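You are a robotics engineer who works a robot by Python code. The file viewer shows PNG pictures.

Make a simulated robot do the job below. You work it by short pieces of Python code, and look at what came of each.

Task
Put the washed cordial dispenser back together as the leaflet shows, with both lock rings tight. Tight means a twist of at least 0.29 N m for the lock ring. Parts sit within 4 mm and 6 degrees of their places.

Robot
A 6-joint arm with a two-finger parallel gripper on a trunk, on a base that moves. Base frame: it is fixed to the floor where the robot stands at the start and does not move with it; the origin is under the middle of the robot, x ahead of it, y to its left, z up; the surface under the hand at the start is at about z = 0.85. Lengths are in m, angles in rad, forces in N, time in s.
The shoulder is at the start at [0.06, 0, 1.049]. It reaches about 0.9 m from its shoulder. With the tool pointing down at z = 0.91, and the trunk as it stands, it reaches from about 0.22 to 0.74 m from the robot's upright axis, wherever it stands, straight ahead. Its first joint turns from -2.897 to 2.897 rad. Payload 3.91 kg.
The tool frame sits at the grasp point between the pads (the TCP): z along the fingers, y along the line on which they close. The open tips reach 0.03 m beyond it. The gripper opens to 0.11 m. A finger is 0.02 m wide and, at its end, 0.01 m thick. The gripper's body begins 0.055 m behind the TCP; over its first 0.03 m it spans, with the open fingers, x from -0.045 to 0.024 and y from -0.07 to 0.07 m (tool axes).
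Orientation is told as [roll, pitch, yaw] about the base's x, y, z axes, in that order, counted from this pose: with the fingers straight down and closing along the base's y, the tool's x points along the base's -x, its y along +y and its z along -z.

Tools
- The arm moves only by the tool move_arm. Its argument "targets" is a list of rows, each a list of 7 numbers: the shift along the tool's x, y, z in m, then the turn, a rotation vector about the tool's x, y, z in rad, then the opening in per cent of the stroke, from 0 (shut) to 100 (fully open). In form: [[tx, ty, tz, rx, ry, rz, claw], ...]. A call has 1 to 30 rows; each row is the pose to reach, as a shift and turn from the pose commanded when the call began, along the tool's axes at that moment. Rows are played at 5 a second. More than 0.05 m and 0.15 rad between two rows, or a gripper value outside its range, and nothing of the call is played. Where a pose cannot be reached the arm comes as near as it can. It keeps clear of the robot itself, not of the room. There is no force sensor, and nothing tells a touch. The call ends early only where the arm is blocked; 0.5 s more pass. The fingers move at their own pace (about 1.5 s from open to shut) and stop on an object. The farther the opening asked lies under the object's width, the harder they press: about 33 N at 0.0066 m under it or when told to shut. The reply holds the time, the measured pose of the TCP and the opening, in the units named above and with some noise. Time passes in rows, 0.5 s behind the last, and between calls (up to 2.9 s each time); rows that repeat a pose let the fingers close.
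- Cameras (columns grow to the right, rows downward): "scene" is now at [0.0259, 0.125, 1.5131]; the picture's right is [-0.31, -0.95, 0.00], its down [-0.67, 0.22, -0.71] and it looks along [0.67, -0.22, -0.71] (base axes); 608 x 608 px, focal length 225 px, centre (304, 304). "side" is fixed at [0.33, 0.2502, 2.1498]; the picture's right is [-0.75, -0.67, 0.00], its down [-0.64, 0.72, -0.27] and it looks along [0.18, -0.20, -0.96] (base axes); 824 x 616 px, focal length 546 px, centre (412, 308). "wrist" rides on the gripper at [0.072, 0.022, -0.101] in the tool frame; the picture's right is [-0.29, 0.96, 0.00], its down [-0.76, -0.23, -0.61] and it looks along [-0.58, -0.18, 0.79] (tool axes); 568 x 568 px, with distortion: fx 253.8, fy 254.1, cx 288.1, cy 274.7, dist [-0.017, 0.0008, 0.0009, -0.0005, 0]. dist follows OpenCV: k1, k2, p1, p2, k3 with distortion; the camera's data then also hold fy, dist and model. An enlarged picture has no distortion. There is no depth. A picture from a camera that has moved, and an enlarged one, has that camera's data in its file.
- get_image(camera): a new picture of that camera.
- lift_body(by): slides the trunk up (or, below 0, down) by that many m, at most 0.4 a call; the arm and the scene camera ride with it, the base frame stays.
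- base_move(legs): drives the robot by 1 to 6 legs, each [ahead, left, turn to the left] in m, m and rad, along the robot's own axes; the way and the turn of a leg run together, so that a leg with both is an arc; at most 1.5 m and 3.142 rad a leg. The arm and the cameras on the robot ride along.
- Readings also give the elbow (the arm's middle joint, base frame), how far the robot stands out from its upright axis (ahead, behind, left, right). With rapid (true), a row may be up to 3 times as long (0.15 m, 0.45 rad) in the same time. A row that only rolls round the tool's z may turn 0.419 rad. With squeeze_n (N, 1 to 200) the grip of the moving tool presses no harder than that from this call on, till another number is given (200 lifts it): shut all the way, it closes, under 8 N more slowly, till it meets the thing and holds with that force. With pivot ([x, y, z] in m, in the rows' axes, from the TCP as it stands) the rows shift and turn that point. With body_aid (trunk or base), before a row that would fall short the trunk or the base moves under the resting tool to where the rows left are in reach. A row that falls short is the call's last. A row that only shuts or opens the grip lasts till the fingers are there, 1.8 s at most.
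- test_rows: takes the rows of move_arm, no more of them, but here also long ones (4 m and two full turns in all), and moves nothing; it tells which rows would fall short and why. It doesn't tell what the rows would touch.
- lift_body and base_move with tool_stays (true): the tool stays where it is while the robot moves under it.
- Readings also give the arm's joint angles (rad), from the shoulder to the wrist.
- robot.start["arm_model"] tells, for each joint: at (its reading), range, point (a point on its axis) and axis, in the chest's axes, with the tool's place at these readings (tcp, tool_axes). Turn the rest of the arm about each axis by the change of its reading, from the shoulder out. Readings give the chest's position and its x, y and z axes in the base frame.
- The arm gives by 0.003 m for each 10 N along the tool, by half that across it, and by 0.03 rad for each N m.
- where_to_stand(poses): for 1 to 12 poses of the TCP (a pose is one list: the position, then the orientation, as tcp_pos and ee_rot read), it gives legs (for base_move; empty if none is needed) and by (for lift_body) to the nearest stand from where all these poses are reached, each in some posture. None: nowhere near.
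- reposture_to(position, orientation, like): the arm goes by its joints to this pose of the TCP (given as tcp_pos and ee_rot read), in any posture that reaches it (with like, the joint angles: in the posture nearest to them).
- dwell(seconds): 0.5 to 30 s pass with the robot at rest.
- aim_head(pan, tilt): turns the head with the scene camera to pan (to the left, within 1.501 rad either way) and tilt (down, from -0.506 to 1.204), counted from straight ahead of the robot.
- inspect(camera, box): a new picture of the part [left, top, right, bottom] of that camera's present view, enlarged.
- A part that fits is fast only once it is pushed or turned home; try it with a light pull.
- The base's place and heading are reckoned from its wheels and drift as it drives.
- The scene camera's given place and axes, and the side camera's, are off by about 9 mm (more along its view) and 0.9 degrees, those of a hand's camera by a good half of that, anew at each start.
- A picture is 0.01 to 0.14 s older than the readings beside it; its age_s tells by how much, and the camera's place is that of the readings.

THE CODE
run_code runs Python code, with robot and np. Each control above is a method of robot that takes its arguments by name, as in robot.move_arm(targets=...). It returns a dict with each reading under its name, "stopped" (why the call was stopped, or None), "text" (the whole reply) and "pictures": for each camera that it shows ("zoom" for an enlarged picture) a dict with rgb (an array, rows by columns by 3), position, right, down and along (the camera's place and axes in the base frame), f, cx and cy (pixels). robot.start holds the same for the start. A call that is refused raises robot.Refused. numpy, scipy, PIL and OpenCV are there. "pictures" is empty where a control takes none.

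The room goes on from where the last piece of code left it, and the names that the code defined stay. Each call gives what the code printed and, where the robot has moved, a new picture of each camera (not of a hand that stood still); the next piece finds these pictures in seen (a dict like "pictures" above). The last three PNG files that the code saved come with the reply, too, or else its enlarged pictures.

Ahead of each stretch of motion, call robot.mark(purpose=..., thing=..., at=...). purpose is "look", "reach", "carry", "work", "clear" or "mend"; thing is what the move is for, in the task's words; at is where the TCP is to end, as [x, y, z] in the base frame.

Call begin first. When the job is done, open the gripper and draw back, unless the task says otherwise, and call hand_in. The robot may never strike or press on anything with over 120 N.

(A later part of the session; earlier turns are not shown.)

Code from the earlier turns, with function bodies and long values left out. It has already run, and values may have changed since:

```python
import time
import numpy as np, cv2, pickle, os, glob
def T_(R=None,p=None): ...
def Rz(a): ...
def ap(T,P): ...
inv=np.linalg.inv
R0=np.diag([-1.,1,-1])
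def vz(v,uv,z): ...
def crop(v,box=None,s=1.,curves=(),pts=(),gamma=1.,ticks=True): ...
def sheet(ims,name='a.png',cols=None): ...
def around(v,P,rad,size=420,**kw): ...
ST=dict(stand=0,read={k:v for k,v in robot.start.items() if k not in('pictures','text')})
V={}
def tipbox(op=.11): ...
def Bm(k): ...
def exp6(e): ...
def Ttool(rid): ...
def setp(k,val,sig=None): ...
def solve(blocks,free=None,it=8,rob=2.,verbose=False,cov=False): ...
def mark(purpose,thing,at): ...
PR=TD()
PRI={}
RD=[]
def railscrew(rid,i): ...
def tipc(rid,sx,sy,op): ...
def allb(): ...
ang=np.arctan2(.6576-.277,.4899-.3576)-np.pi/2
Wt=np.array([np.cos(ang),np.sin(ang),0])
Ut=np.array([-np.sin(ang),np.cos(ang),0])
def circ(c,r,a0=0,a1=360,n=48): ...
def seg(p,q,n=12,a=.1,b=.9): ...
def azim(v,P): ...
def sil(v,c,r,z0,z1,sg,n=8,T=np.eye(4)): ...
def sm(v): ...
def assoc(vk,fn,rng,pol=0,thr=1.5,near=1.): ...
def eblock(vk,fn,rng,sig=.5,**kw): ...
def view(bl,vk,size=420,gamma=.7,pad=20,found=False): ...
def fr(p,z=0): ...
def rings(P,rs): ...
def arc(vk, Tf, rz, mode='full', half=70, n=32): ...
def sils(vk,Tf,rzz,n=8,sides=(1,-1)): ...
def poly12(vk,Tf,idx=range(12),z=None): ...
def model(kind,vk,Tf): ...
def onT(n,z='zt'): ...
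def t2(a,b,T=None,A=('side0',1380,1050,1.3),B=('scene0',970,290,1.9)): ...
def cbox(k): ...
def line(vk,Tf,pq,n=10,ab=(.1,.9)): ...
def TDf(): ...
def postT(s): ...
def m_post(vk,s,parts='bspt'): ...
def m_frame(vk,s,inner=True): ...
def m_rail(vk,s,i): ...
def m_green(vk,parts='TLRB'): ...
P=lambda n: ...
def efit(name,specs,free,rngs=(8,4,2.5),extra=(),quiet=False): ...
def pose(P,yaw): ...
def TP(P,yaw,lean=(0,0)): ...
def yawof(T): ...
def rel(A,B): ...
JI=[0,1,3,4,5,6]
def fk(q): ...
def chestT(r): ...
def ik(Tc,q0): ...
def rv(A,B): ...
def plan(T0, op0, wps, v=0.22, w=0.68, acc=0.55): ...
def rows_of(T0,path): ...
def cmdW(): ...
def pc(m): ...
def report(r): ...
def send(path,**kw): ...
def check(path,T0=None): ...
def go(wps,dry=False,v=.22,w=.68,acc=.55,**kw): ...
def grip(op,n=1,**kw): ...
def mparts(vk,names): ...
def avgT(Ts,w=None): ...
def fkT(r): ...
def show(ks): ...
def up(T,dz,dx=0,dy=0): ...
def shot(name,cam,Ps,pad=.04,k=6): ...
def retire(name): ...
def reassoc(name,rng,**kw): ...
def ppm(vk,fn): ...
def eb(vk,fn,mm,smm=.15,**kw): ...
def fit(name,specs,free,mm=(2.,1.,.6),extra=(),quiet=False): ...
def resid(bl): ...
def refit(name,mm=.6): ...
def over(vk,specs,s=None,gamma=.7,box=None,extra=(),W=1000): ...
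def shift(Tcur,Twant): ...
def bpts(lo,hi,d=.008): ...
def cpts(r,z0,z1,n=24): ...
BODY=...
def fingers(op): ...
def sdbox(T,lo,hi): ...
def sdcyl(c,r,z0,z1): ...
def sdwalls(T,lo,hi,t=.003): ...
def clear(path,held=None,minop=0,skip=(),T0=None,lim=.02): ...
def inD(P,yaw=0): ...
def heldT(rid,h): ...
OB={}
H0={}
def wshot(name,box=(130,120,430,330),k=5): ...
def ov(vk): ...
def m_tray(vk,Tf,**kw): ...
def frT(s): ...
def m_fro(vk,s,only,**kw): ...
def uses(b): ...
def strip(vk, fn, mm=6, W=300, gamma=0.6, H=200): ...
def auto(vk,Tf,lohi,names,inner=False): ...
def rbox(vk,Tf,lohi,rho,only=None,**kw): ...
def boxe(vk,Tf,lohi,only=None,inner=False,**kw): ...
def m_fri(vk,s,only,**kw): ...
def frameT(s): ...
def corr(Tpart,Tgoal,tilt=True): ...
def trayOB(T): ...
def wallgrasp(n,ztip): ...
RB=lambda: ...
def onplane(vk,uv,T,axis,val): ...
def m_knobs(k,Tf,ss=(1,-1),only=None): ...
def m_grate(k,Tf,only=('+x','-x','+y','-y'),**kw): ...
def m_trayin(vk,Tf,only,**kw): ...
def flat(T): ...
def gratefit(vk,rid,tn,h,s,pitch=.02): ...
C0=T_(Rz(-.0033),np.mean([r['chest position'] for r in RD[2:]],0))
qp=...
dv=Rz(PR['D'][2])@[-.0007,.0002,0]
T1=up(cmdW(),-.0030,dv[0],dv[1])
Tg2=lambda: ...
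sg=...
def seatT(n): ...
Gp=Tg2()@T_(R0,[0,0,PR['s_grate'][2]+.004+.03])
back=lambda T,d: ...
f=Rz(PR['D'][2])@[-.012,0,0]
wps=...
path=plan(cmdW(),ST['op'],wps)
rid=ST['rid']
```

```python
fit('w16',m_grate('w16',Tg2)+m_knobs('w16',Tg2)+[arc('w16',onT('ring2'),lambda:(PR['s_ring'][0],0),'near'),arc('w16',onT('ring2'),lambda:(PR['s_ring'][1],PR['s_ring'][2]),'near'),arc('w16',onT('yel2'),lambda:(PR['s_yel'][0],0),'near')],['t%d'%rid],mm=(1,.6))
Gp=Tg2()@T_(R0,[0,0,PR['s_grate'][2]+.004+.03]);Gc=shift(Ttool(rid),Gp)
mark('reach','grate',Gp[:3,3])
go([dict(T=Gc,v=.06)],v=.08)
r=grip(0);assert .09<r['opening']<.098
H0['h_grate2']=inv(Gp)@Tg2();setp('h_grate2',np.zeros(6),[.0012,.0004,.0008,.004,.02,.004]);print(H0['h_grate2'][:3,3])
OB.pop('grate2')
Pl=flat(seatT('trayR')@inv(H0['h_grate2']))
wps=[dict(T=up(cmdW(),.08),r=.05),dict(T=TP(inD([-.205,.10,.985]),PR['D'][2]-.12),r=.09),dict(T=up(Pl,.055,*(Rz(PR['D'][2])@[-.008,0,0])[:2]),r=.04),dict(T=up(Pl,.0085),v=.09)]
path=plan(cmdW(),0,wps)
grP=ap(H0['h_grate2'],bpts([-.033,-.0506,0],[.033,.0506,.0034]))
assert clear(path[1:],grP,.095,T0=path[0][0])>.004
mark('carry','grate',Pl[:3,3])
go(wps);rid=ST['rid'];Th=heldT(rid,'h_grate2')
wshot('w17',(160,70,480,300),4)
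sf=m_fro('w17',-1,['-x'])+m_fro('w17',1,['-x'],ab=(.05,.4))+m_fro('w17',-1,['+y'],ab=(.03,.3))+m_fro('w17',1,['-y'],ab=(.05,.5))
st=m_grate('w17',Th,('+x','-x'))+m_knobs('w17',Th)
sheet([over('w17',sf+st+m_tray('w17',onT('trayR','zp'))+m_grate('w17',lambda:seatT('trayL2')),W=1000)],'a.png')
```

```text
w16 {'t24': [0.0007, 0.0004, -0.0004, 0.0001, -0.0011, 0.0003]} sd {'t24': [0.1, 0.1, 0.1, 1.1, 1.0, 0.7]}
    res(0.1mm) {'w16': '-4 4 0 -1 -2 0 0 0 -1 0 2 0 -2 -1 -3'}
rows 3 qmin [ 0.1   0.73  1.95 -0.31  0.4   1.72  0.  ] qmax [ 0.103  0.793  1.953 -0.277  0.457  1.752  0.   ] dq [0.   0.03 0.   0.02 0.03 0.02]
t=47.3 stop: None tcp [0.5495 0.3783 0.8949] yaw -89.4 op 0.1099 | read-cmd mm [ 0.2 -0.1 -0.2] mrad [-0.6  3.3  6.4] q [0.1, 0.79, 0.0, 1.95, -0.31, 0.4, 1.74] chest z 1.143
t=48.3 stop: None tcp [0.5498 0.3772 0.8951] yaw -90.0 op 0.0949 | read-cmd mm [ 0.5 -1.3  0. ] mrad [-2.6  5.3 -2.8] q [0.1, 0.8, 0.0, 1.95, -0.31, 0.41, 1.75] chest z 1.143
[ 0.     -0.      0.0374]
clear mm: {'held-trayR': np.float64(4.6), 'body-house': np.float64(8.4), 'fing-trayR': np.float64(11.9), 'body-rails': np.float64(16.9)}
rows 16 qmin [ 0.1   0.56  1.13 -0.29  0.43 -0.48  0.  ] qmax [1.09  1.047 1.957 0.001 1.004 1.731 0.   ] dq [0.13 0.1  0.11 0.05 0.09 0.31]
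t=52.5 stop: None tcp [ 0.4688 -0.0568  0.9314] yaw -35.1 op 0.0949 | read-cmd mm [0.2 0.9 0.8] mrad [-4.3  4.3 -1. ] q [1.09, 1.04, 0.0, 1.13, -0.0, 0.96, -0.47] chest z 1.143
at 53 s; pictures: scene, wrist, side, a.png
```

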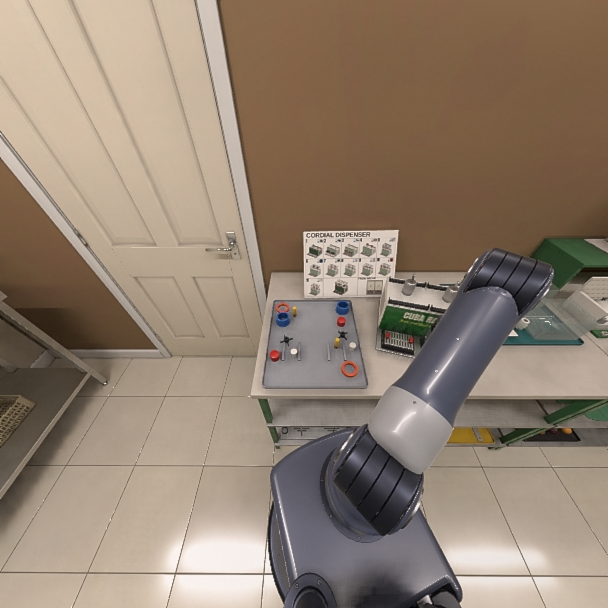

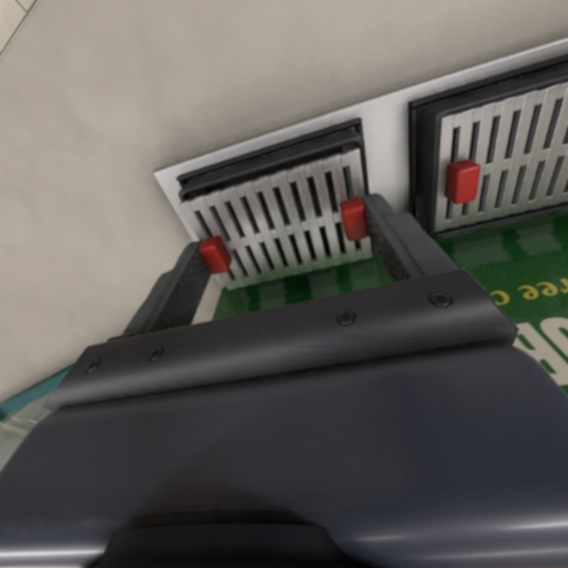

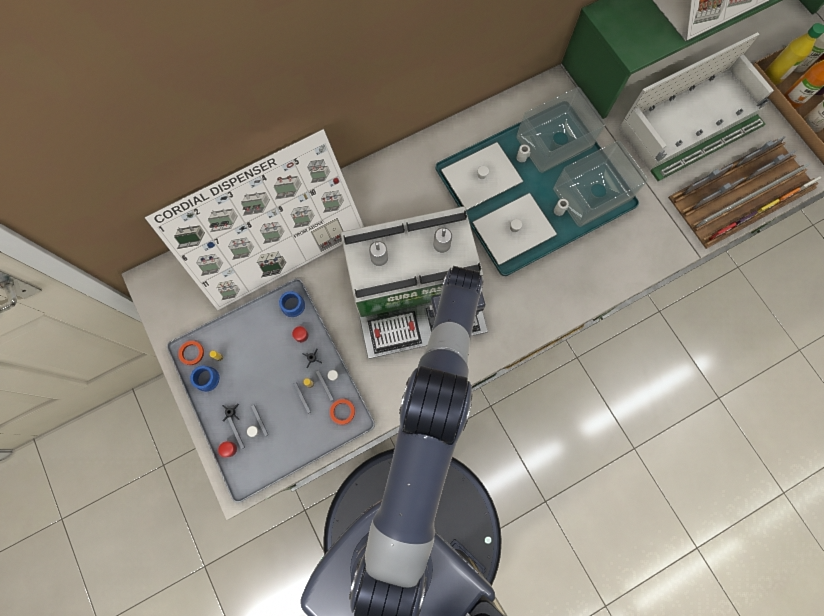

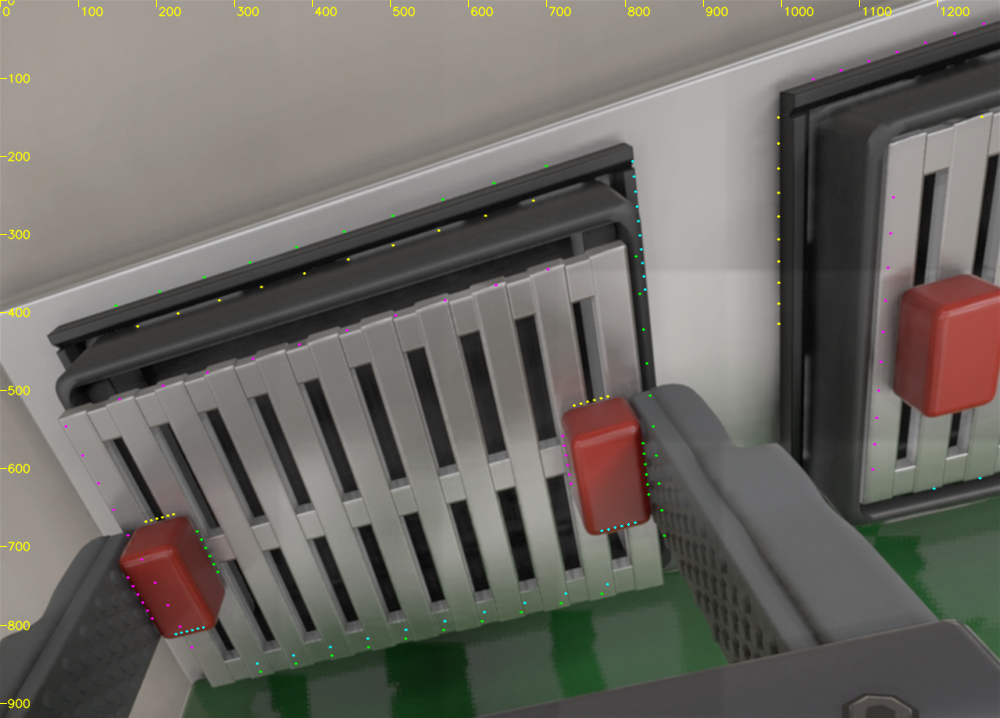

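```python
fit('w17',sf,['t%d'%rid],mm=(1.5,1,.6))
st=m_grate('w17',Th,('+x','-x'))+m_grate('w17',Th,('+y','-y'),ab=(.03,.25))+m_grate('w17',Th,('+y','-y'),ab=(.8,.97))
fit('h_grate2',st,['h_grate2'],mm=(1.2,.6))
Tt=onT('trayR','zp')
sp=m_tray('w17',Tt,only=['-xB'],ab=(.1,.7))+m_tray('w17',Tt,only=['-yT'],ab=(.05,.1),n=5)+m_tray('w17',Tt,only=['+yT'],ab=(.07,.35))
fit('trayR',sp,['trayR'],mm=(1,.6));print(np.round(rel(frameT(-1),Tt())*1000,1))
print('grate vs seat',np.round(rel(seatT('trayR'),Th())*1000,1))
PR['tw'][0]=.003
sheet([strip(*x[:2],mm=3,H=110) for x in sp+m_trayin('w17',Tt,['-xT'])+m_trayin('w11',onT('trayL2','zp'),['-xT'])+m_tray('w11',onT('trayL2','zp'),only=['-xB'],ab=(.1,.7))+st],'b.png',4)
```

```text
w17 {'t27': [0.0003, -0.0003, -0.0003, -0.0001, 0.0001, -0.0001]} sd {'t27': [0.1, 0.2, 0.5, 1.2, 1.2, 0.8]}
    res(0.1mm) {'w17': '0 0 1 0'}
h_grate2 {'h_grate2': [0.0001, 0.0, 0.0011, 0.0004, -0.0055, 0.0051]} sd {'h_grate2': [0.1, 0.1, 0.2, 3.5, 3.9, 1.7]}
    res(0.1mm) {'w17': '-1 2 0 0 0 0'}
trayR {'trayR': [0.4678, -0.0576, -0.6114]} sd {'trayR': [0.1, 0.1, 3.8]}
    res(0.1mm) {'w17': '1 _ 0'}
[-0.5 -0.7  0.   0.   0.  -0.4]
grate vs seat [ 0.4  0.9 10.7 -4.2 -5.2  5.9]
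at 53 s; pictures: b.png
```

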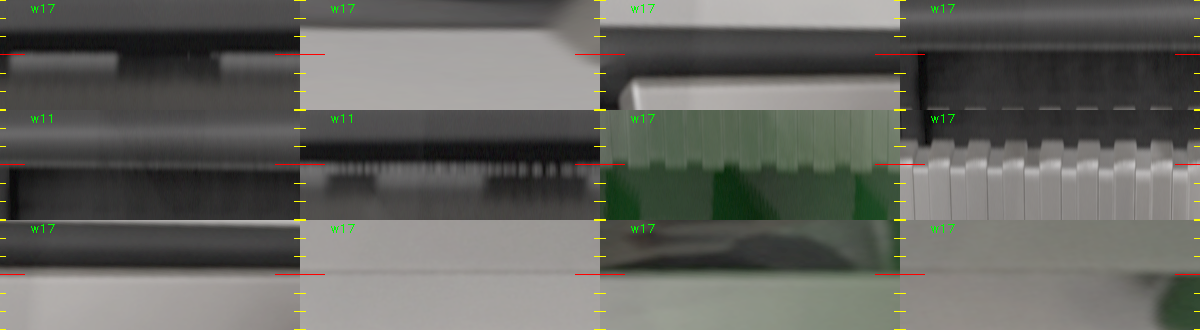

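```python
PR['trayR'][:2]=ap(frameT(-1),[-.0008,.00075,0])[:2];PR['trayR'][2]=PR['D'][2];PRI['trayR']=(PR['trayR'].copy(),np.array([.0003,.0003,.003]))
Pc=corr(Th(),seatT('trayR'),tilt=False)
mark('carry','grate',Pc[:3,3])
send([(up(Pc,.008),0),(up(Pc,.0050),0)])
rid=ST['rid'];Th=heldT(rid,'h_grate2')
def gratefit2(vk,rid,h):
    sf=m_fro(vk,-1,['-x'])+m_fro(vk,1,['-x'],ab=(.05,.3))+m_fro(vk,-1,['+y'],ab=(.03,.2))+m_fro(vk,1,['-y'],ab=(.05,.5))
    fit(vk,sf,['t%d'%rid],mm=(1.5,1,.6))
    Th=heldT(rid,h);Tt=onT('trayR','zp')
    st=m_grate(vk,Th,('+x','-x'))+m_grate(vk,Th,('+y','-y'),ab=(.03,.25))+m_grate(vk,Th,('+y','-y'),ab=(.8,.97))
    fit(h,st,[h],mm=(1,.6))
    print('grate vs seat',np.round(rel(seatT('trayR'),Th())*1000,1))
    sheet([strip(*x[:2],mm=3,H=110) for x in m_tray(vk,Tt,only=['+xT'])+m_tray(vk,Tt,only=['-yT'],ab=(.06,.3))+m_tray(vk,Tt,only=['+yT'],ab=(.07,.35))+m_trayin(vk,Tt,['-xT'])],'b.png',4)
wshot('w18',(160,90,450,300),4)
gratefit2('w18',rid,'h_grate2')
```

```text
move mm/mrad [ -0.4   0.9 -10.7   6.4   1.9  -5.5]
t=53.3 stop: None tcp [ 0.4692 -0.0556  0.9254] yaw -35.5 op 0.0949 | read-cmd mm [1.  1.2 0.5] mrad [-2.7  3.1 -2.5] q [1.09, 1.05, 0.0, 1.14, -0.0, 0.95, -0.46] chest z 1.143
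w18 {'t28': [-0.0, -0.0001, -0.0004, -0.0002, 0.0, -0.0001]} sd {'t28': [0.1, 0.2, 0.5, 1.2, 1.2, 0.8]}
    res(0.1mm) {'w18': '0 0 1 -1'}
h_grate2 {'h_grate2': [0.0001, 0.0001, 0.001, 0.0006, -0.0083, 0.0053]} sd {'h_grate2': [0.1, 0.1, 0.2, 3.6, 3.9, 1.7]}
    res(0.1mm) {'w18': '-1 2 -1 0 0 0'}
grate vs seat [-0.3  0.8  4.5 -2.6 -6.6 -2.8]
at 53 s; pictures: scene, wrist, side, b.png
```

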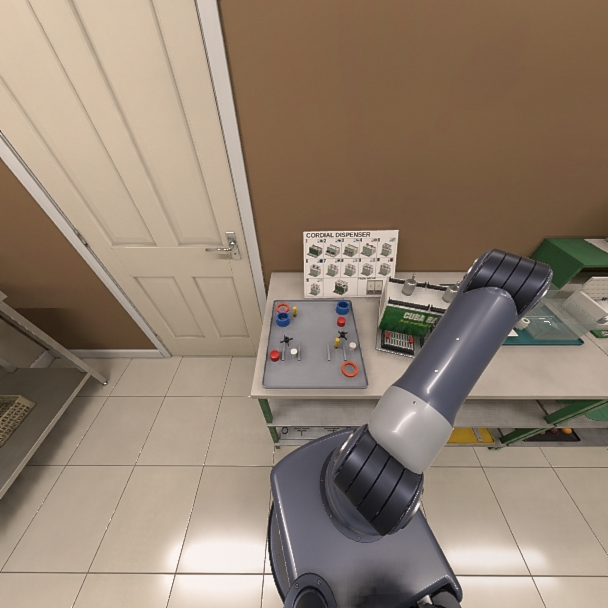

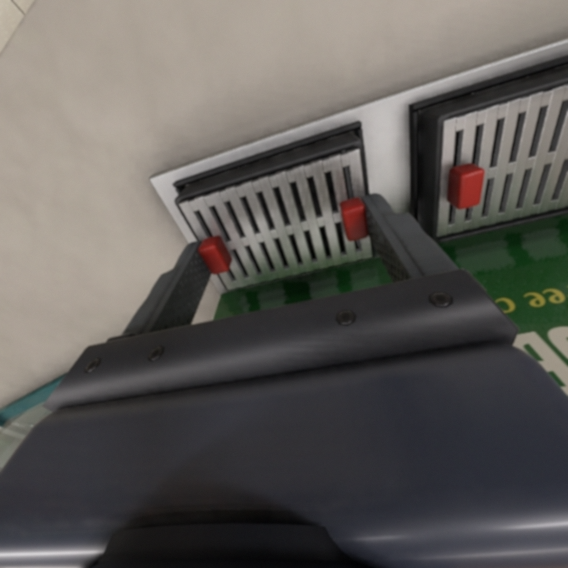

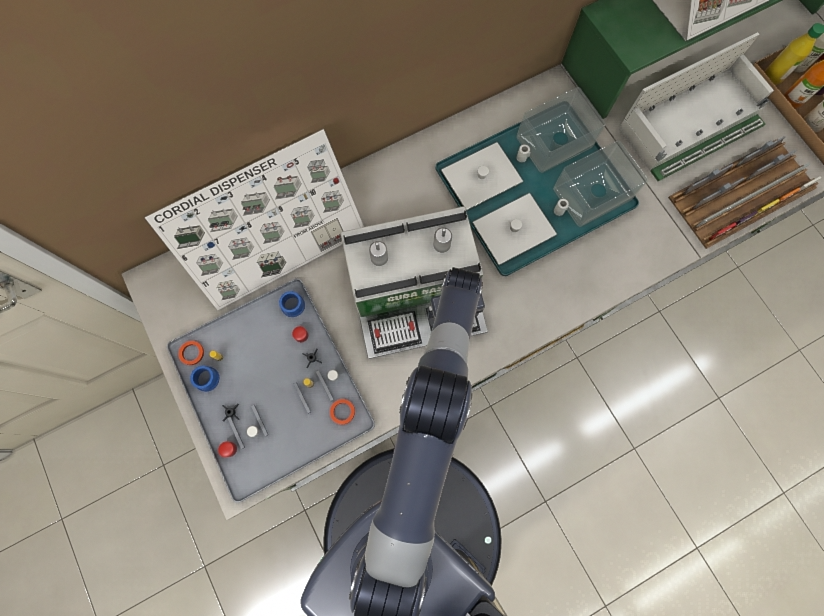

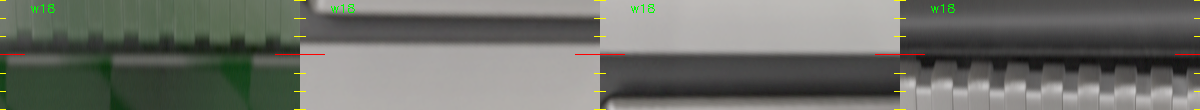

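```python
dv=Rz(PR['D'][2])@[.00025,-.0006,0]
T1=up(cmdW(),-.0047,dv[0],dv[1])
mark('carry','grate',T1[:3,3])
send([(up(T1,.0045),0),(up(T1,.003),0),(up(T1,.0014),0),(T1,0)])
rid=ST['rid']
wshot('w19',(160,90,450,300),4)
gratefit2('w19',rid,'h_grate2')
sheet([crop(V['w19'],s=.8,gamma=.6)],'a.png')
```

```text
t=54.5 stop: None tcp [ 0.4676 -0.0547  0.9204] yaw -35.5 op 0.0949 | read-cmd mm [-0.5  2.8  0.2] mrad [-1.5  4.8 -2.5] q [1.09, 1.06, 0.0, 1.13, -0.0, 0.95, -0.46] chest z 1.143
w19 {'t29': [-0.0005, -0.0002, -0.0005, -0.0001, -0.0001, -0.0005]} sd {'t29': [0.1, 0.2, 0.5, 1.2, 1.2, 0.8]}
    res(0.1mm) {'w19': '0 _ 0 -1'}
h_grate2 {'h_grate2': [0.0001, 0.0001, 0.001, 0.0006, -0.0078, 0.0053]} sd {'h_grate2': [0.1, 0.1, 0.2, 3.5, 3.9, 1.6]}
    res(0.1mm) {'w19': '-1 2 0 0 0 1'}
grate vs seat [ 0.  -0.2 -0.5 -2.  -5.2 -2.8]
at 55 s; pictures: scene, wrist, side, b.png, a.png
```

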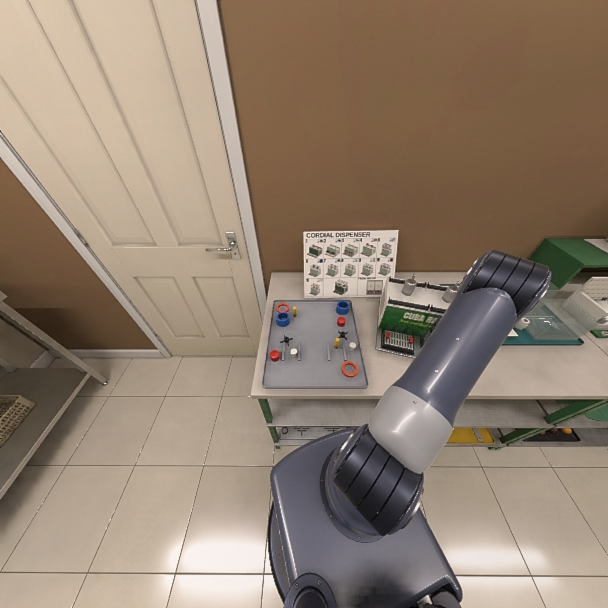

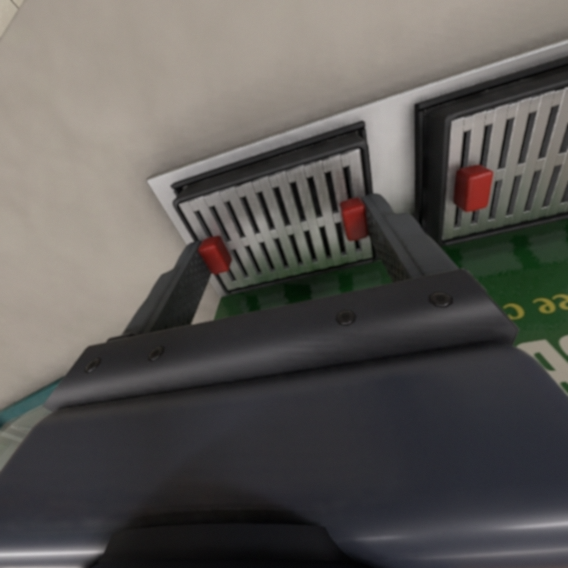

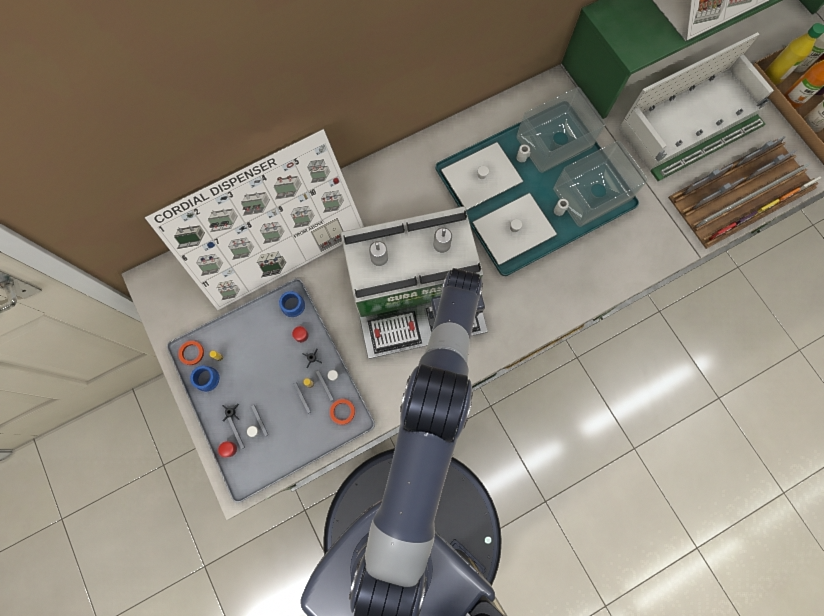

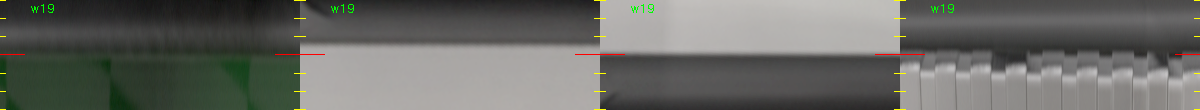

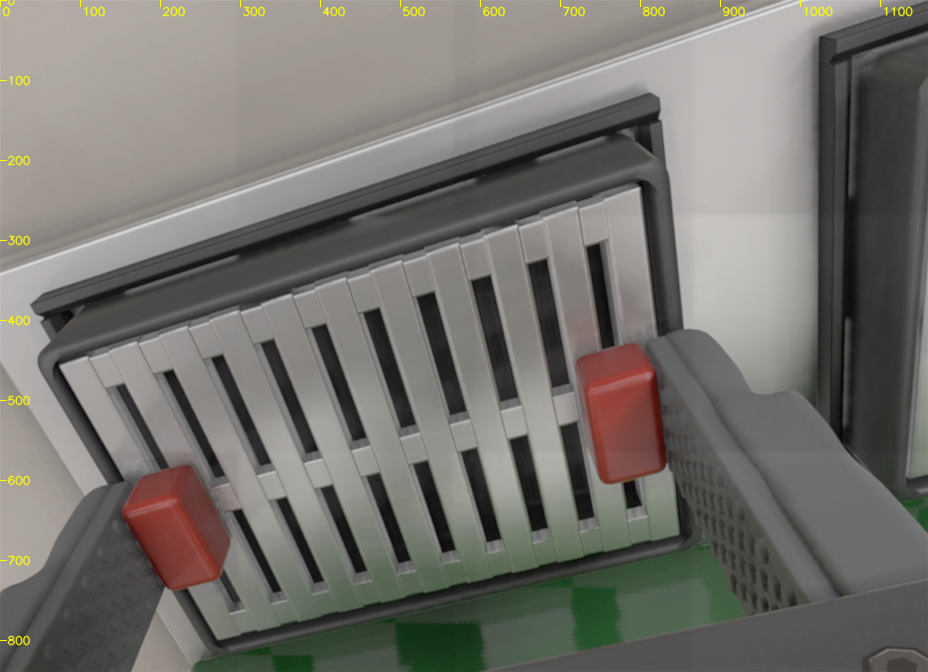

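```python
OB['grateR']=sdbox(seatT('trayR'),[-.033,-.048,0],[.033,.048,.017])
cs=np.array([vz(V['side0'],np.array(uv)/.33,.865) for uv in[(113,581),(243,884),(522,735),(378,458),(122,573),(365,454)]]);print(cs@Wt,cs@Ut)
wF=ap(onT('tray2')(),[-.0465,0,0])@Wt;wB=(cs@Wt)[4:].mean();uL=(cs@Ut)[:2].mean();uR=(cs@Ut)[2:4].mean();print(wF,wB,uL,uR)
OB['rim']=sdwalls(fr([0,0,ang]),[wF,uR,.85],[wB,uL,.8658],.0035)
t=time.time();sd_=solve(allb(),it=2,cov=True);print(time.time()-t);show(['wrist','scene','B1','D','zt','zh','zp','ring1','ring2','s_ring','s_post'])
yD=PR['D'][2]
Gp=TP([*PR['ring1'][:2],PR['zt'][0]+.0018+.03],yD)
f=Rz(yD)@[-.012,0,0]
mark('clear','grate',up(cmdW(),.04)[:3,3])
grip(100)
wps=[dict(T=up(cmdW(),.07,f[0],f[1]),r=.045),dict(T=TP(inD([-.19,.23,.995]),yD),r=.12),dict(T=up(Gp,.10),r=.05,op=pc(.072)),dict(T=up(Gp,.022))]
path=plan(cmdW(),ST['op'],wps);check(path);assert clear(path+[(Gp,pc(.072))],skip=['table'])>.002
mark('reach','seal',Gp[:3,3])
go(wps);rid=ST['rid']
wshot('w20',(150,40,440,300),4)
sheet([over('w20',mparts('w20',['yel1','ring1','blue1']),W=900,extra=[ap(Gp,c) for c in tipbox(.072)])],'a.png')
```

```text
[0.7398 0.3413 0.3373 0.7281 0.7439 0.7407] [0.737  0.7384 0.3832 0.3845 0.7236 0.3967]
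0.32174304826296113 0.7423016612618037 0.737663411776612 0.38385177296515455
6.811908006668091
wrist [ 0.0039  0.0039 -0.001  -0.0019  0.003  -0.0114] [0.1 0.4 0.5 0.8 0.8 0.7]
scene [-0.0067  0.0068  0.0206 -0.0008  0.0077  0.0128] [0.7 0.7 0.8 0.5 0.7 0.6]
B1 [-0.0026 -0.0085  0.0032] [0.4 0.5 0.6]
D [ 0.63   -0.0804 -0.6111] [0.3 0.3 0.9]
zt [0.8541] [0.5]
zh [0.9999] [0.6]
zp [0.863] [0.5]
ring1 [0.8825 0.431  0.    ] [0.6 0.6 0. ]
ring2 [ 0.5144  0.2854 -0.    ] [0.4 0.4 0. ]
s_ring [0.0288 0.0205 0.0096] [0.1 0.  0.2]
s_post [0.0199 0.0164 1.0551 0.0039] [0.  0.1 0.6 0. ]
t=55.3 stop: None tcp [ 0.4675 -0.0535  0.9208] yaw -35.5 op 0.1098 | read-cmd mm [-0.8  3.3  0.6] mrad [-1.5  4.8 -2.5] q [1.09, 1.06, 0.0, 1.13, -0.0, 0.95, -0.46] chest z 1.143
rows 20 qmin [ 0.01  0.73  0.41 -0.    0.89 -0.48  0.  ] qmax [ 1.094  1.419  1.528 -0.     1.367  0.6    0.   ] dq [0.09 0.12 0.22 0.   0.1  0.09]
clear mm: {'fing-rim': np.float64(-1.6), 'fing-trayR': np.float64(5.0), 'fing-ring1': np.float64(6.3), 'fing-grateR': np.float64(6.5), 'body-house': np.float64(9.7), 'fing-yel1': np.float64(13.3), 'body-rails': np.float64(18.2)}
Traceback (most recent call last):
  File "code60", line 12, in <module>
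    path=plan(cmdW(),ST['op'],wps);check(path);assert clear(path+[(Gp,pc(.072))],skip=['table'])>.002
                                                      ^^^^^^^^^^^^^^^^^^^^^^^^^^^^^^^^^^^^^^^^^^^^^^^
AssertionError
at 55 s; pictures: scene, wrist, side
```

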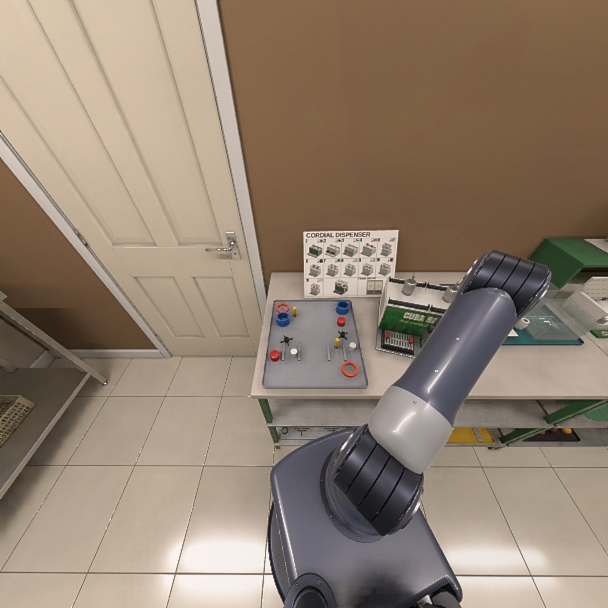

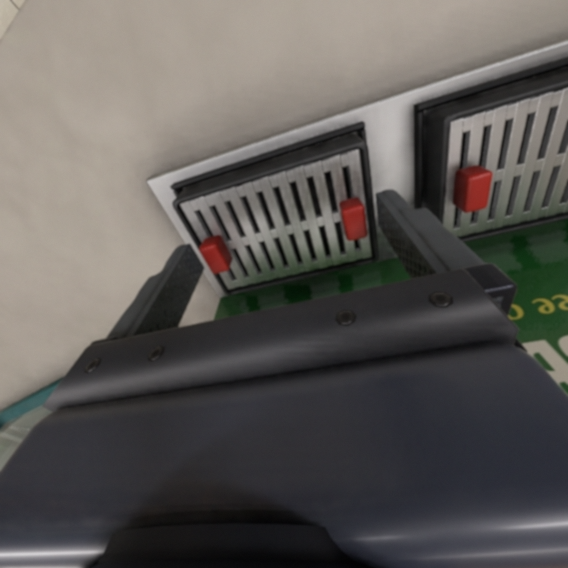

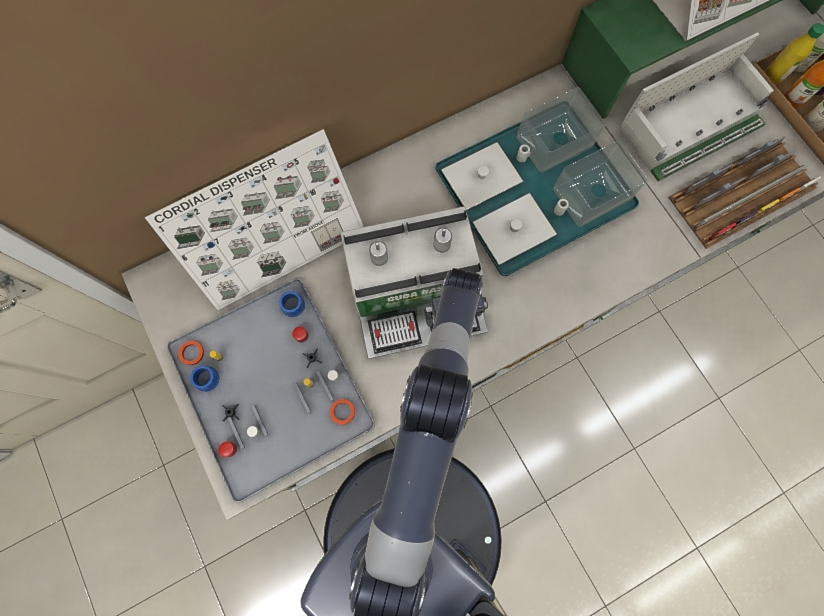

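```python
def scan(n,ztip,op,yaws,skip=()):
    out=[]
    for y in yaws:
        T=TP([*PR[n][:2],ztip+.03],np.radians(y));Q=np.vstack([ap(T,fingers(op)),ap(T,BODY)])
        d={k:f(Q).min() for k,f in OB.items() if k not in(n,'table')+tuple(skip)};k=min(d,key=d.get);out.append('%d:%.1f %s'%(y,d[k]*1000,k))
    print(n,' | '.join(out))
OB['blue1']=(lambda a,b:(lambda P:np.minimum(a(P),b(P))))(sdcyl(PR['blue1'],.030,.85,.8585),sdcyl(PR['blue1'],.0266,.85,.889))
scan('ring1',PR['zt'][0]+.0018,.067,range(-100,-49,5))
c=np.array([*PR['ring1'][:2],.86])
rimc=[ap(fr([0,0,ang]),np.vstack([seg([wB-.0035,uL-.12,z],[wB-.0035,uL,z],25),seg([wB-.12,uL-.0035,z],[wB,uL-.0035,z],25)])) for z in(.8545,.865)]
T=TP([*PR['ring1'][:2],PR['zt'][0]+.0318],np.radians(-72))
sheet([around(V[k],c,.07,550,gamma=.7,curves=rimc+[ap(T,x) for x in tipbox(.067)]) for k in('side0','scene1')],'a.png')
```

```text
ring1 -100:0.9 blue1 | -95:0.2 blue1 | -90:-0.2 blue1 | -85:0.5 blue1 | -80:2.1 blue1 | -75:4.6 blue1 | -70:2.1 rim | -65:-0.2 rim | -60:-1.4 rim | -55:-1.1 rim | -50:-1.2 rim
at 55 s; pictures: a.png
```

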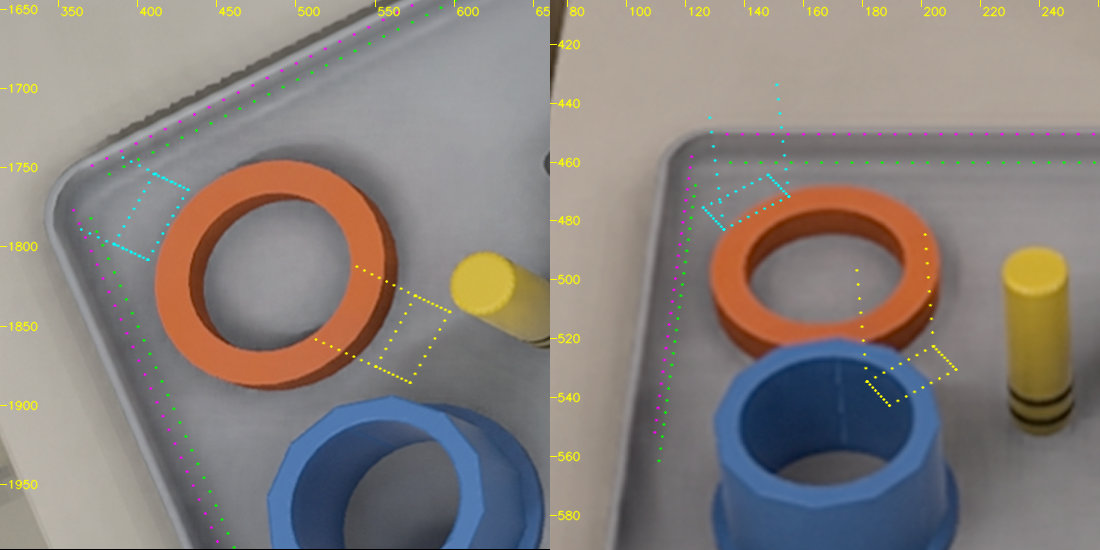

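```python
OB['rim']=sdwalls(fr([0,0,ang]),[wF,uR-.003,.85],[wB-.001,uL+.004,.8658],.0035)
Gp=TP([*PR['ring1'][:2],PR['zt'][0]+.0018+.03],np.radians(-71))
wps=[dict(T=up(cmdW(),.07,f[0],f[1]),r=.045),dict(T=TP(inD([-.19,.23,.995]),yD-.1),r=.12),dict(T=up(Gp,.10),r=.05,op=pc(.067)),dict(T=up(Gp,.022))]
path=plan(cmdW(),ST['op'],wps);check(path);assert clear(path+[(Gp,pc(.067))],skip=['table'])>.002
mark('reach','seal',Gp[:3,3])
go(wps);rid=ST['rid']
wshot('w20',(150,60,440,300),4)
sheet([over('w20',mparts('w20',['yel1','ring1','blue1']),W=900,extra=[ap(Gp,c) for c in tipbox(.067)])],'a.png')
```

```text
rows 20 qmin [ 0.01  0.73  0.41 -0.    0.89 -0.48  0.  ] qmax [ 1.094  1.418  1.528 -0.     1.367  1.229  0.   ] dq [0.09 0.12 0.22 0.   0.1  0.15]
clear mm: {'fing-ring1': np.float64(3.7), 'fing-trayR': np.float64(5.0), 'fing-rim': np.float64(5.3), 'fing-grateR': np.float64(6.5), 'fing-blue1': np.float64(6.8), 'body-house': np.float64(9.7), 'fing-yel1': np.float64(13.6), 'body-rails': np.float64(18.2)}
rows 20 qmin [ 0.01  0.73  0.41 -0.    0.89 -0.48  0.  ] qmax [ 1.094  1.418  1.528 -0.     1.367  1.229  0.   ] dq [0.09 0.12 0.22 0.   0.1  0.15]
t=60.6 stop: None tcp [0.8834 0.4308 0.9086] yaw -71.0 op 0.0671 | read-cmd mm [ 0.9 -0.1  0.7] mrad [-2.5 -1.9  0.4] q [0.01, 1.42, 0.0, 0.41, -0.0, 1.31, 1.23] chest z 1.143
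at 61 s; pictures: scene, wrist, side, a.png
```

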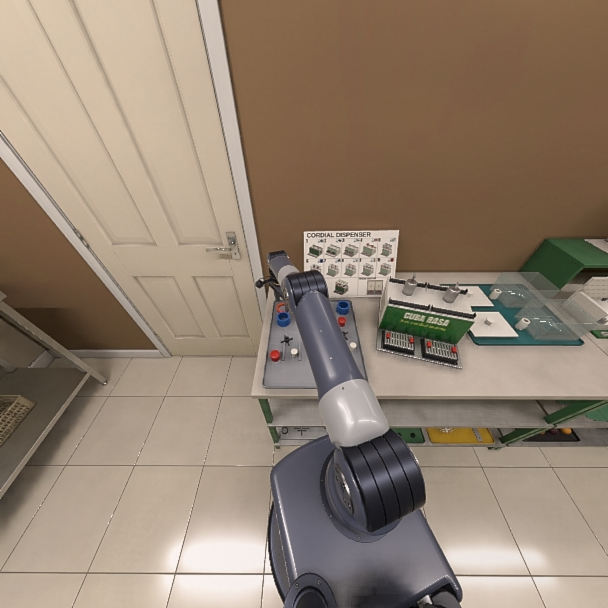

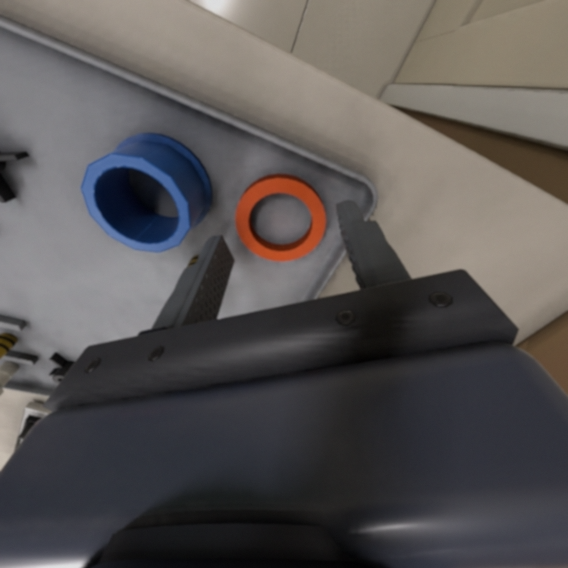

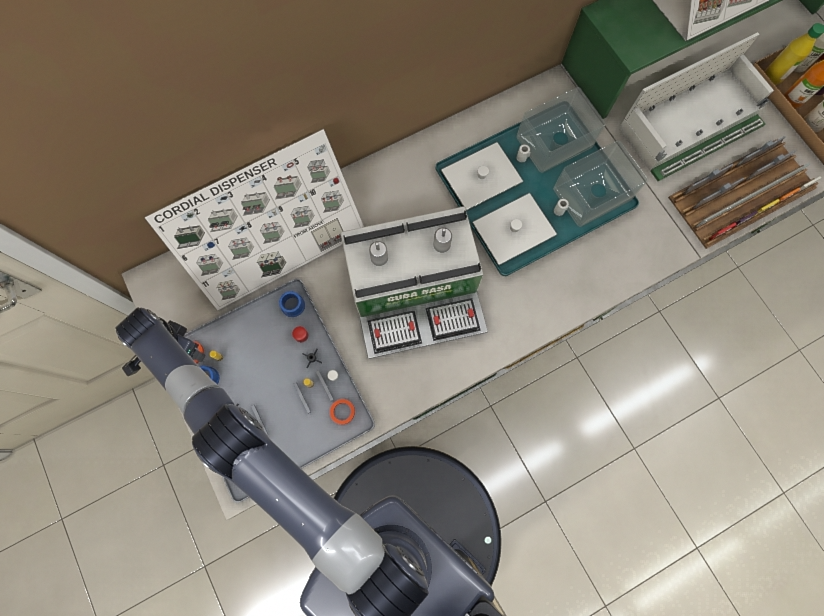

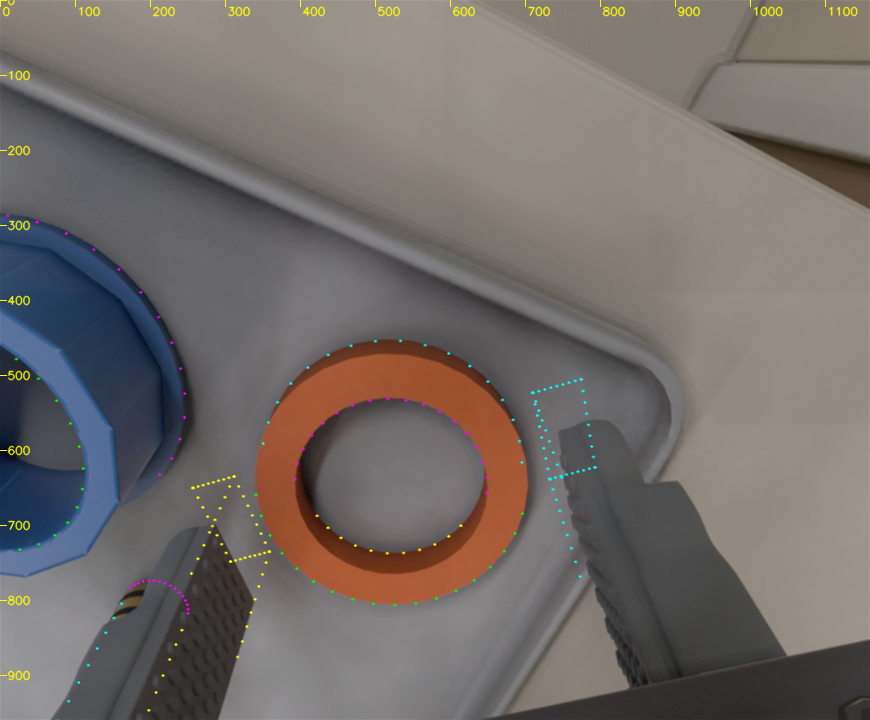

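```python
fit('w20',mparts('w20',['ring1','blue1']),['t%d'%rid],mm=(1,.6))
Gp=TP([*PR['ring1'][:2],PR['zt'][0]+.0018+.03],np.radians(-71));Gc=flat(shift(Ttool(rid),Gp))
mark('reach','seal',Gp[:3,3])
go([dict(T=Gc,v=.05)],v=.08)
r=grip(0);assert .053<r['opening']<.06
def hold(n,Gp,sig=[.001,.0005,.0007,.006,.02,1e-6]):
    h='h_'+n;H0[h]=T_(R0,(inv(Gp)@onT(n)())[:3,3]);setp(h,np.zeros(6),sig);OB.pop(n,None);return h
h=hold('ring1',Gp)
def onpost(s,z): return up(postT(s)(),z)
Pl=onpost(1,1.060)@inv(H0[h])
wps=[dict(T=up(cmdW(),.09,-.01,0),r=.06),dict(T=TP([.72,.17,1.14],yD-.15),r=.1),dict(T=up(Pl,.046),r=.022),dict(T=Pl,v=.08)]
path=plan(cmdW(),0,wps);print(check(path))
ringP=ap(H0[h],np.vstack([cpts(.029,0,.0096),cpts(.0205,0,.0096)]))
assert clear(path[1:],ringP,.0576,T0=path[0][0],skip=['table'])>.003
mark('carry','seal',onpost(1,1.032)[:3,3])
go(wps);rid=ST['rid'];Th=heldT(rid,h)
wshot('w21',(130,40,440,310),4)
shot('scene21','scene',[onpost(1,1.05)[:3,3]],.06)
sheet([over('w21',model('ring','w21',Th)+m_post('w21',1)+m_rail('w21',1,0)+m_rail('w21',1,1),W=950)],'a.png')
sheet([over('scene21',model('ring','scene21',Th)+m_post('scene21',1),W=500)],'b.png')
```

```text
w20 {'t31': [-0.0, -0.0002, -0.0003, 0.0001, 0.0001, -0.0005]} sd {'t31': [0.1, 0.1, 0.2, 1.2, 1.1, 1.0]}
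    res(0.1mm) {'w20': '-1 0 0 0 -1 -1'}
rows 3 qmin [0.01 1.42 0.41 0.   1.28 1.23 0.  ] qmax [0.015 1.449 0.418 0.    1.298 1.226 0.   ] dq [0.   0.01 0.   0.   0.01 0.  ]
t=61.6 stop: None tcp [0.8819 0.4313 0.8848] yaw -71.0 op 0.0671 | read-cmd mm [ 0.3  1.1 -0.7] mrad [-2.5 -1.9  1.6] q [0.01, 1.45, 0.0, 0.41, -0.0, 1.28, 1.23] chest z 1.143
t=62.7 stop: None tcp [0.8814 0.431  0.8848] yaw -71.0 op 0.0569 | read-cmd mm [-0.2  0.8 -0.7] mrad [-3.8  1.9  1.6] q [0.01, 1.45, 0.0, 0.41, -0.0, 1.28, 1.23] chest z 1.143
rows 19 qmin [ 0.01  0.85  0.36  0.    1.28 -0.17  0.  ] qmax [0.786 1.425 0.891 0.001 1.671 1.226 0.   ] dq [0.07 0.1  0.15 0.   0.07 0.13]
True
clear mm: {'held-postL': np.float64(4.5), 'fing-blue1': np.float64(8.9), 'fing-postL': np.float64(10.4), 'fing-yel1': np.float64(13.3), 'held-pinL': np.float64(14.7), 'fing-rim': np.float64(15.3), 'held-blue1': np.float64(15.9), 'held-rim': np.float64(16.7)}
rows 19 qmin [ 0.01  0.85  0.36  0.    1.28 -0.17  0.  ] qmax [0.786 1.425 0.891 0.001 1.671 1.226 0.   ] dq [0.07 0.1  0.15 0.   0.07 0.13]
t=67.6 stop: None tcp [ 0.671  -0.0203  1.0925] yaw -34.9 op 0.0569 | read-cmd mm [-0.8  0.5  0.7] mrad [3.7 3.5 1.3] q [0.78, 1.13, 0.0, 0.44, 0.0, 1.58, -0.17] chest z 1.144
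at 68 s; pictures: scene, wrist, side, a.png, b.png
```

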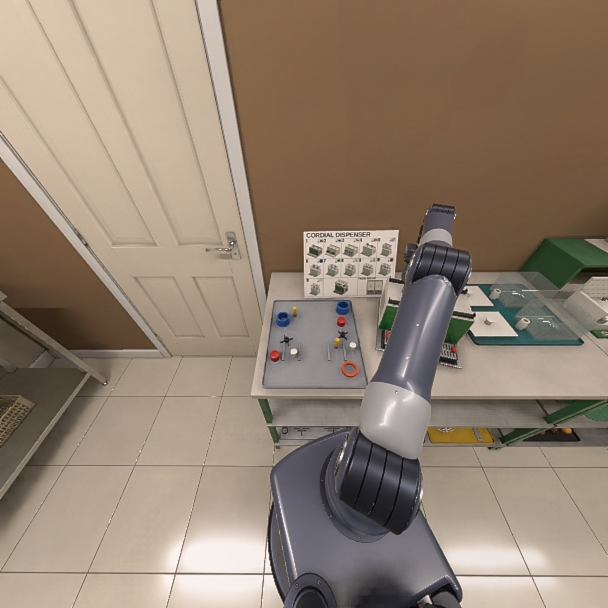

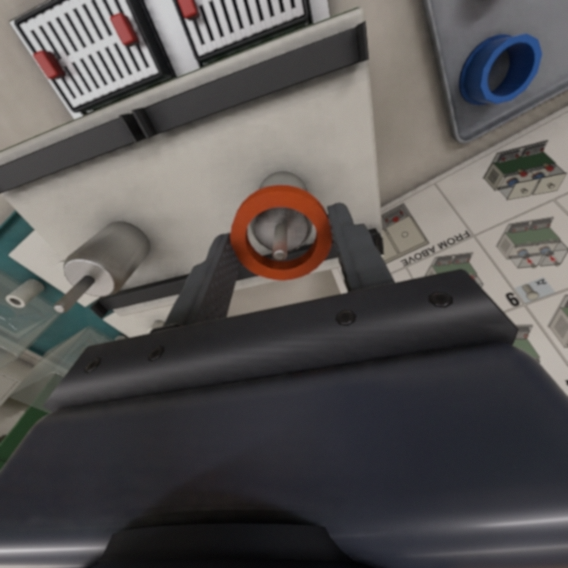

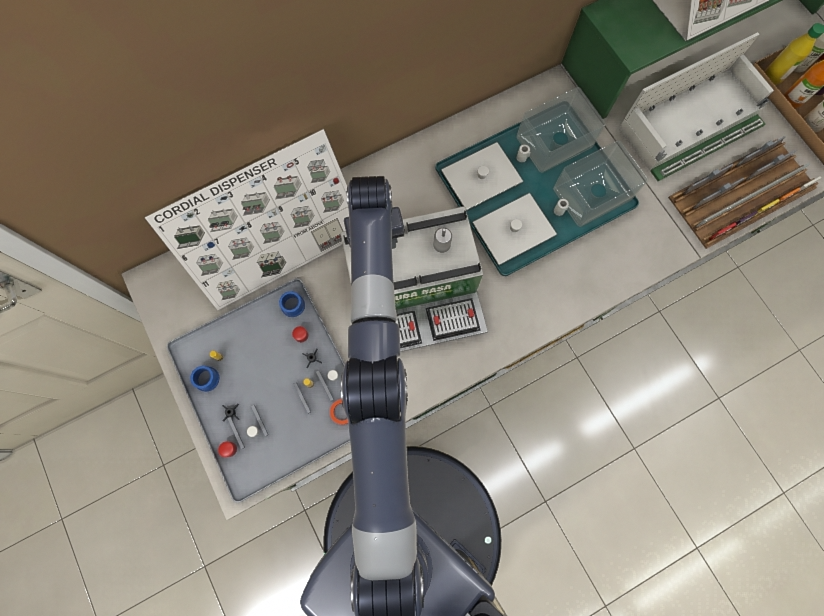

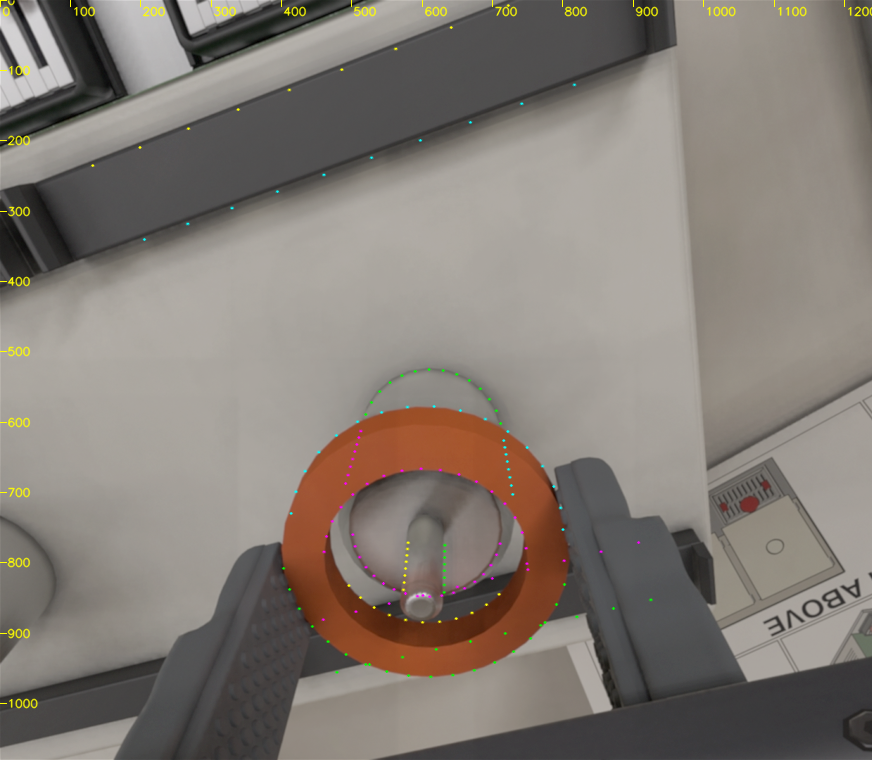

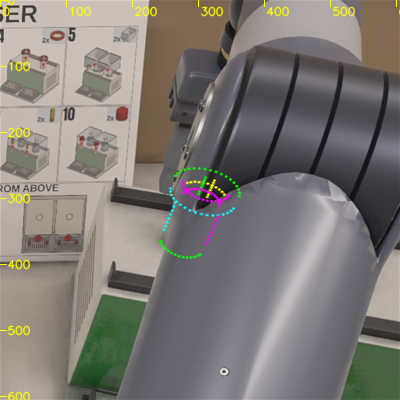

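```python
wshot('w21',(30,30,400,320),5)
def m_rail(vk,s,i,only=('-x','+x'),**kw):
    S=lambda:PR['s_rail']
    return boxe(vk,postT(s),lambda:([S()[i],-S()[3],PR['zh'][0]],[S()[i]+S()[2],S()[3],S()[4]]),only=list(only),**kw)
setp('s_pin',[.0026,1.0862],.001)
def m_pin(vk,s,z0=1.06,z1=1.082,top=True): return sils(vk,postT(s),lambda:(PR['s_post'][3],z0,z1))+([arc(vk,postT(s),lambda:(PR['s_pin'][0],PR['s_pin'][1]),n=16)] if top else [])
sf=[arc('w21',postT(1),lambda:(PR['s_post'][0],PR['zh'][0]),'near',60)]+m_pin('w21',1,1.066,1.08,False)+m_rail('w21',1,0)+m_rail('w21',-1,0,ab=(.4,.9))+m_post('w21',-1,'bs')+m_pin('w21',-1,1.07,1.082,False)
fit('w21',sf,['t%d'%rid],mm=(1.5,.8,.6))
S=lambda:PR['s_ring']
st=[arc('w21',Th,lambda:(S()[0],S()[2]),'far',70),arc('w21',Th,lambda:(S()[1],S()[2]),'near',85),arc('w21',Th,lambda:(S()[0],0),'near',70),arc('w21',Th,lambda:(S()[1],0),'far',55)]
fit(h,st,[h],mm=(1,.6))
print(np.round(rel(onpost(1,1.0555),Th())*1000,1))
top=lambda s:[ap(postT(s)(),circ([0,0,z],r,n=40)) for r,z in((PR['s_post'][1],PR['s_post'][2]),(PR['s_post'][0],1.048),(.0026,1.0862))]
sheet([around(V['w21'],onpost(s,1.06)[:3,3],.036,600,gamma=.8,curves=top(s)) for s in(1,-1)],'a.png')
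```

```text
w21 {'t34': [-0.0006, 0.0001, 0.0003, 0.0011, -0.0017, 0.001]} sd {'t34': [0.1, 0.1, 0.3, 1.0, 0.9, 0.4]}
    res(0.1mm) {'w21': '2 -2 -1 -1 1 1 3 -1 0 1 0 1'}
h_ring1 {'h_ring1': [0.0001, -0.0, -0.0001, -0.0, 0.0071, -0.0]} sd {'h_ring1': [0.2, 0.1, 0.3, 4.9, 7.2, 0.0]}
    res(0.1mm) {'w21': '0 0 0 0'}
[ 0.   0.4  5.1 -0.2 10.5  1.4]
at 68 s; pictures: a.png
```

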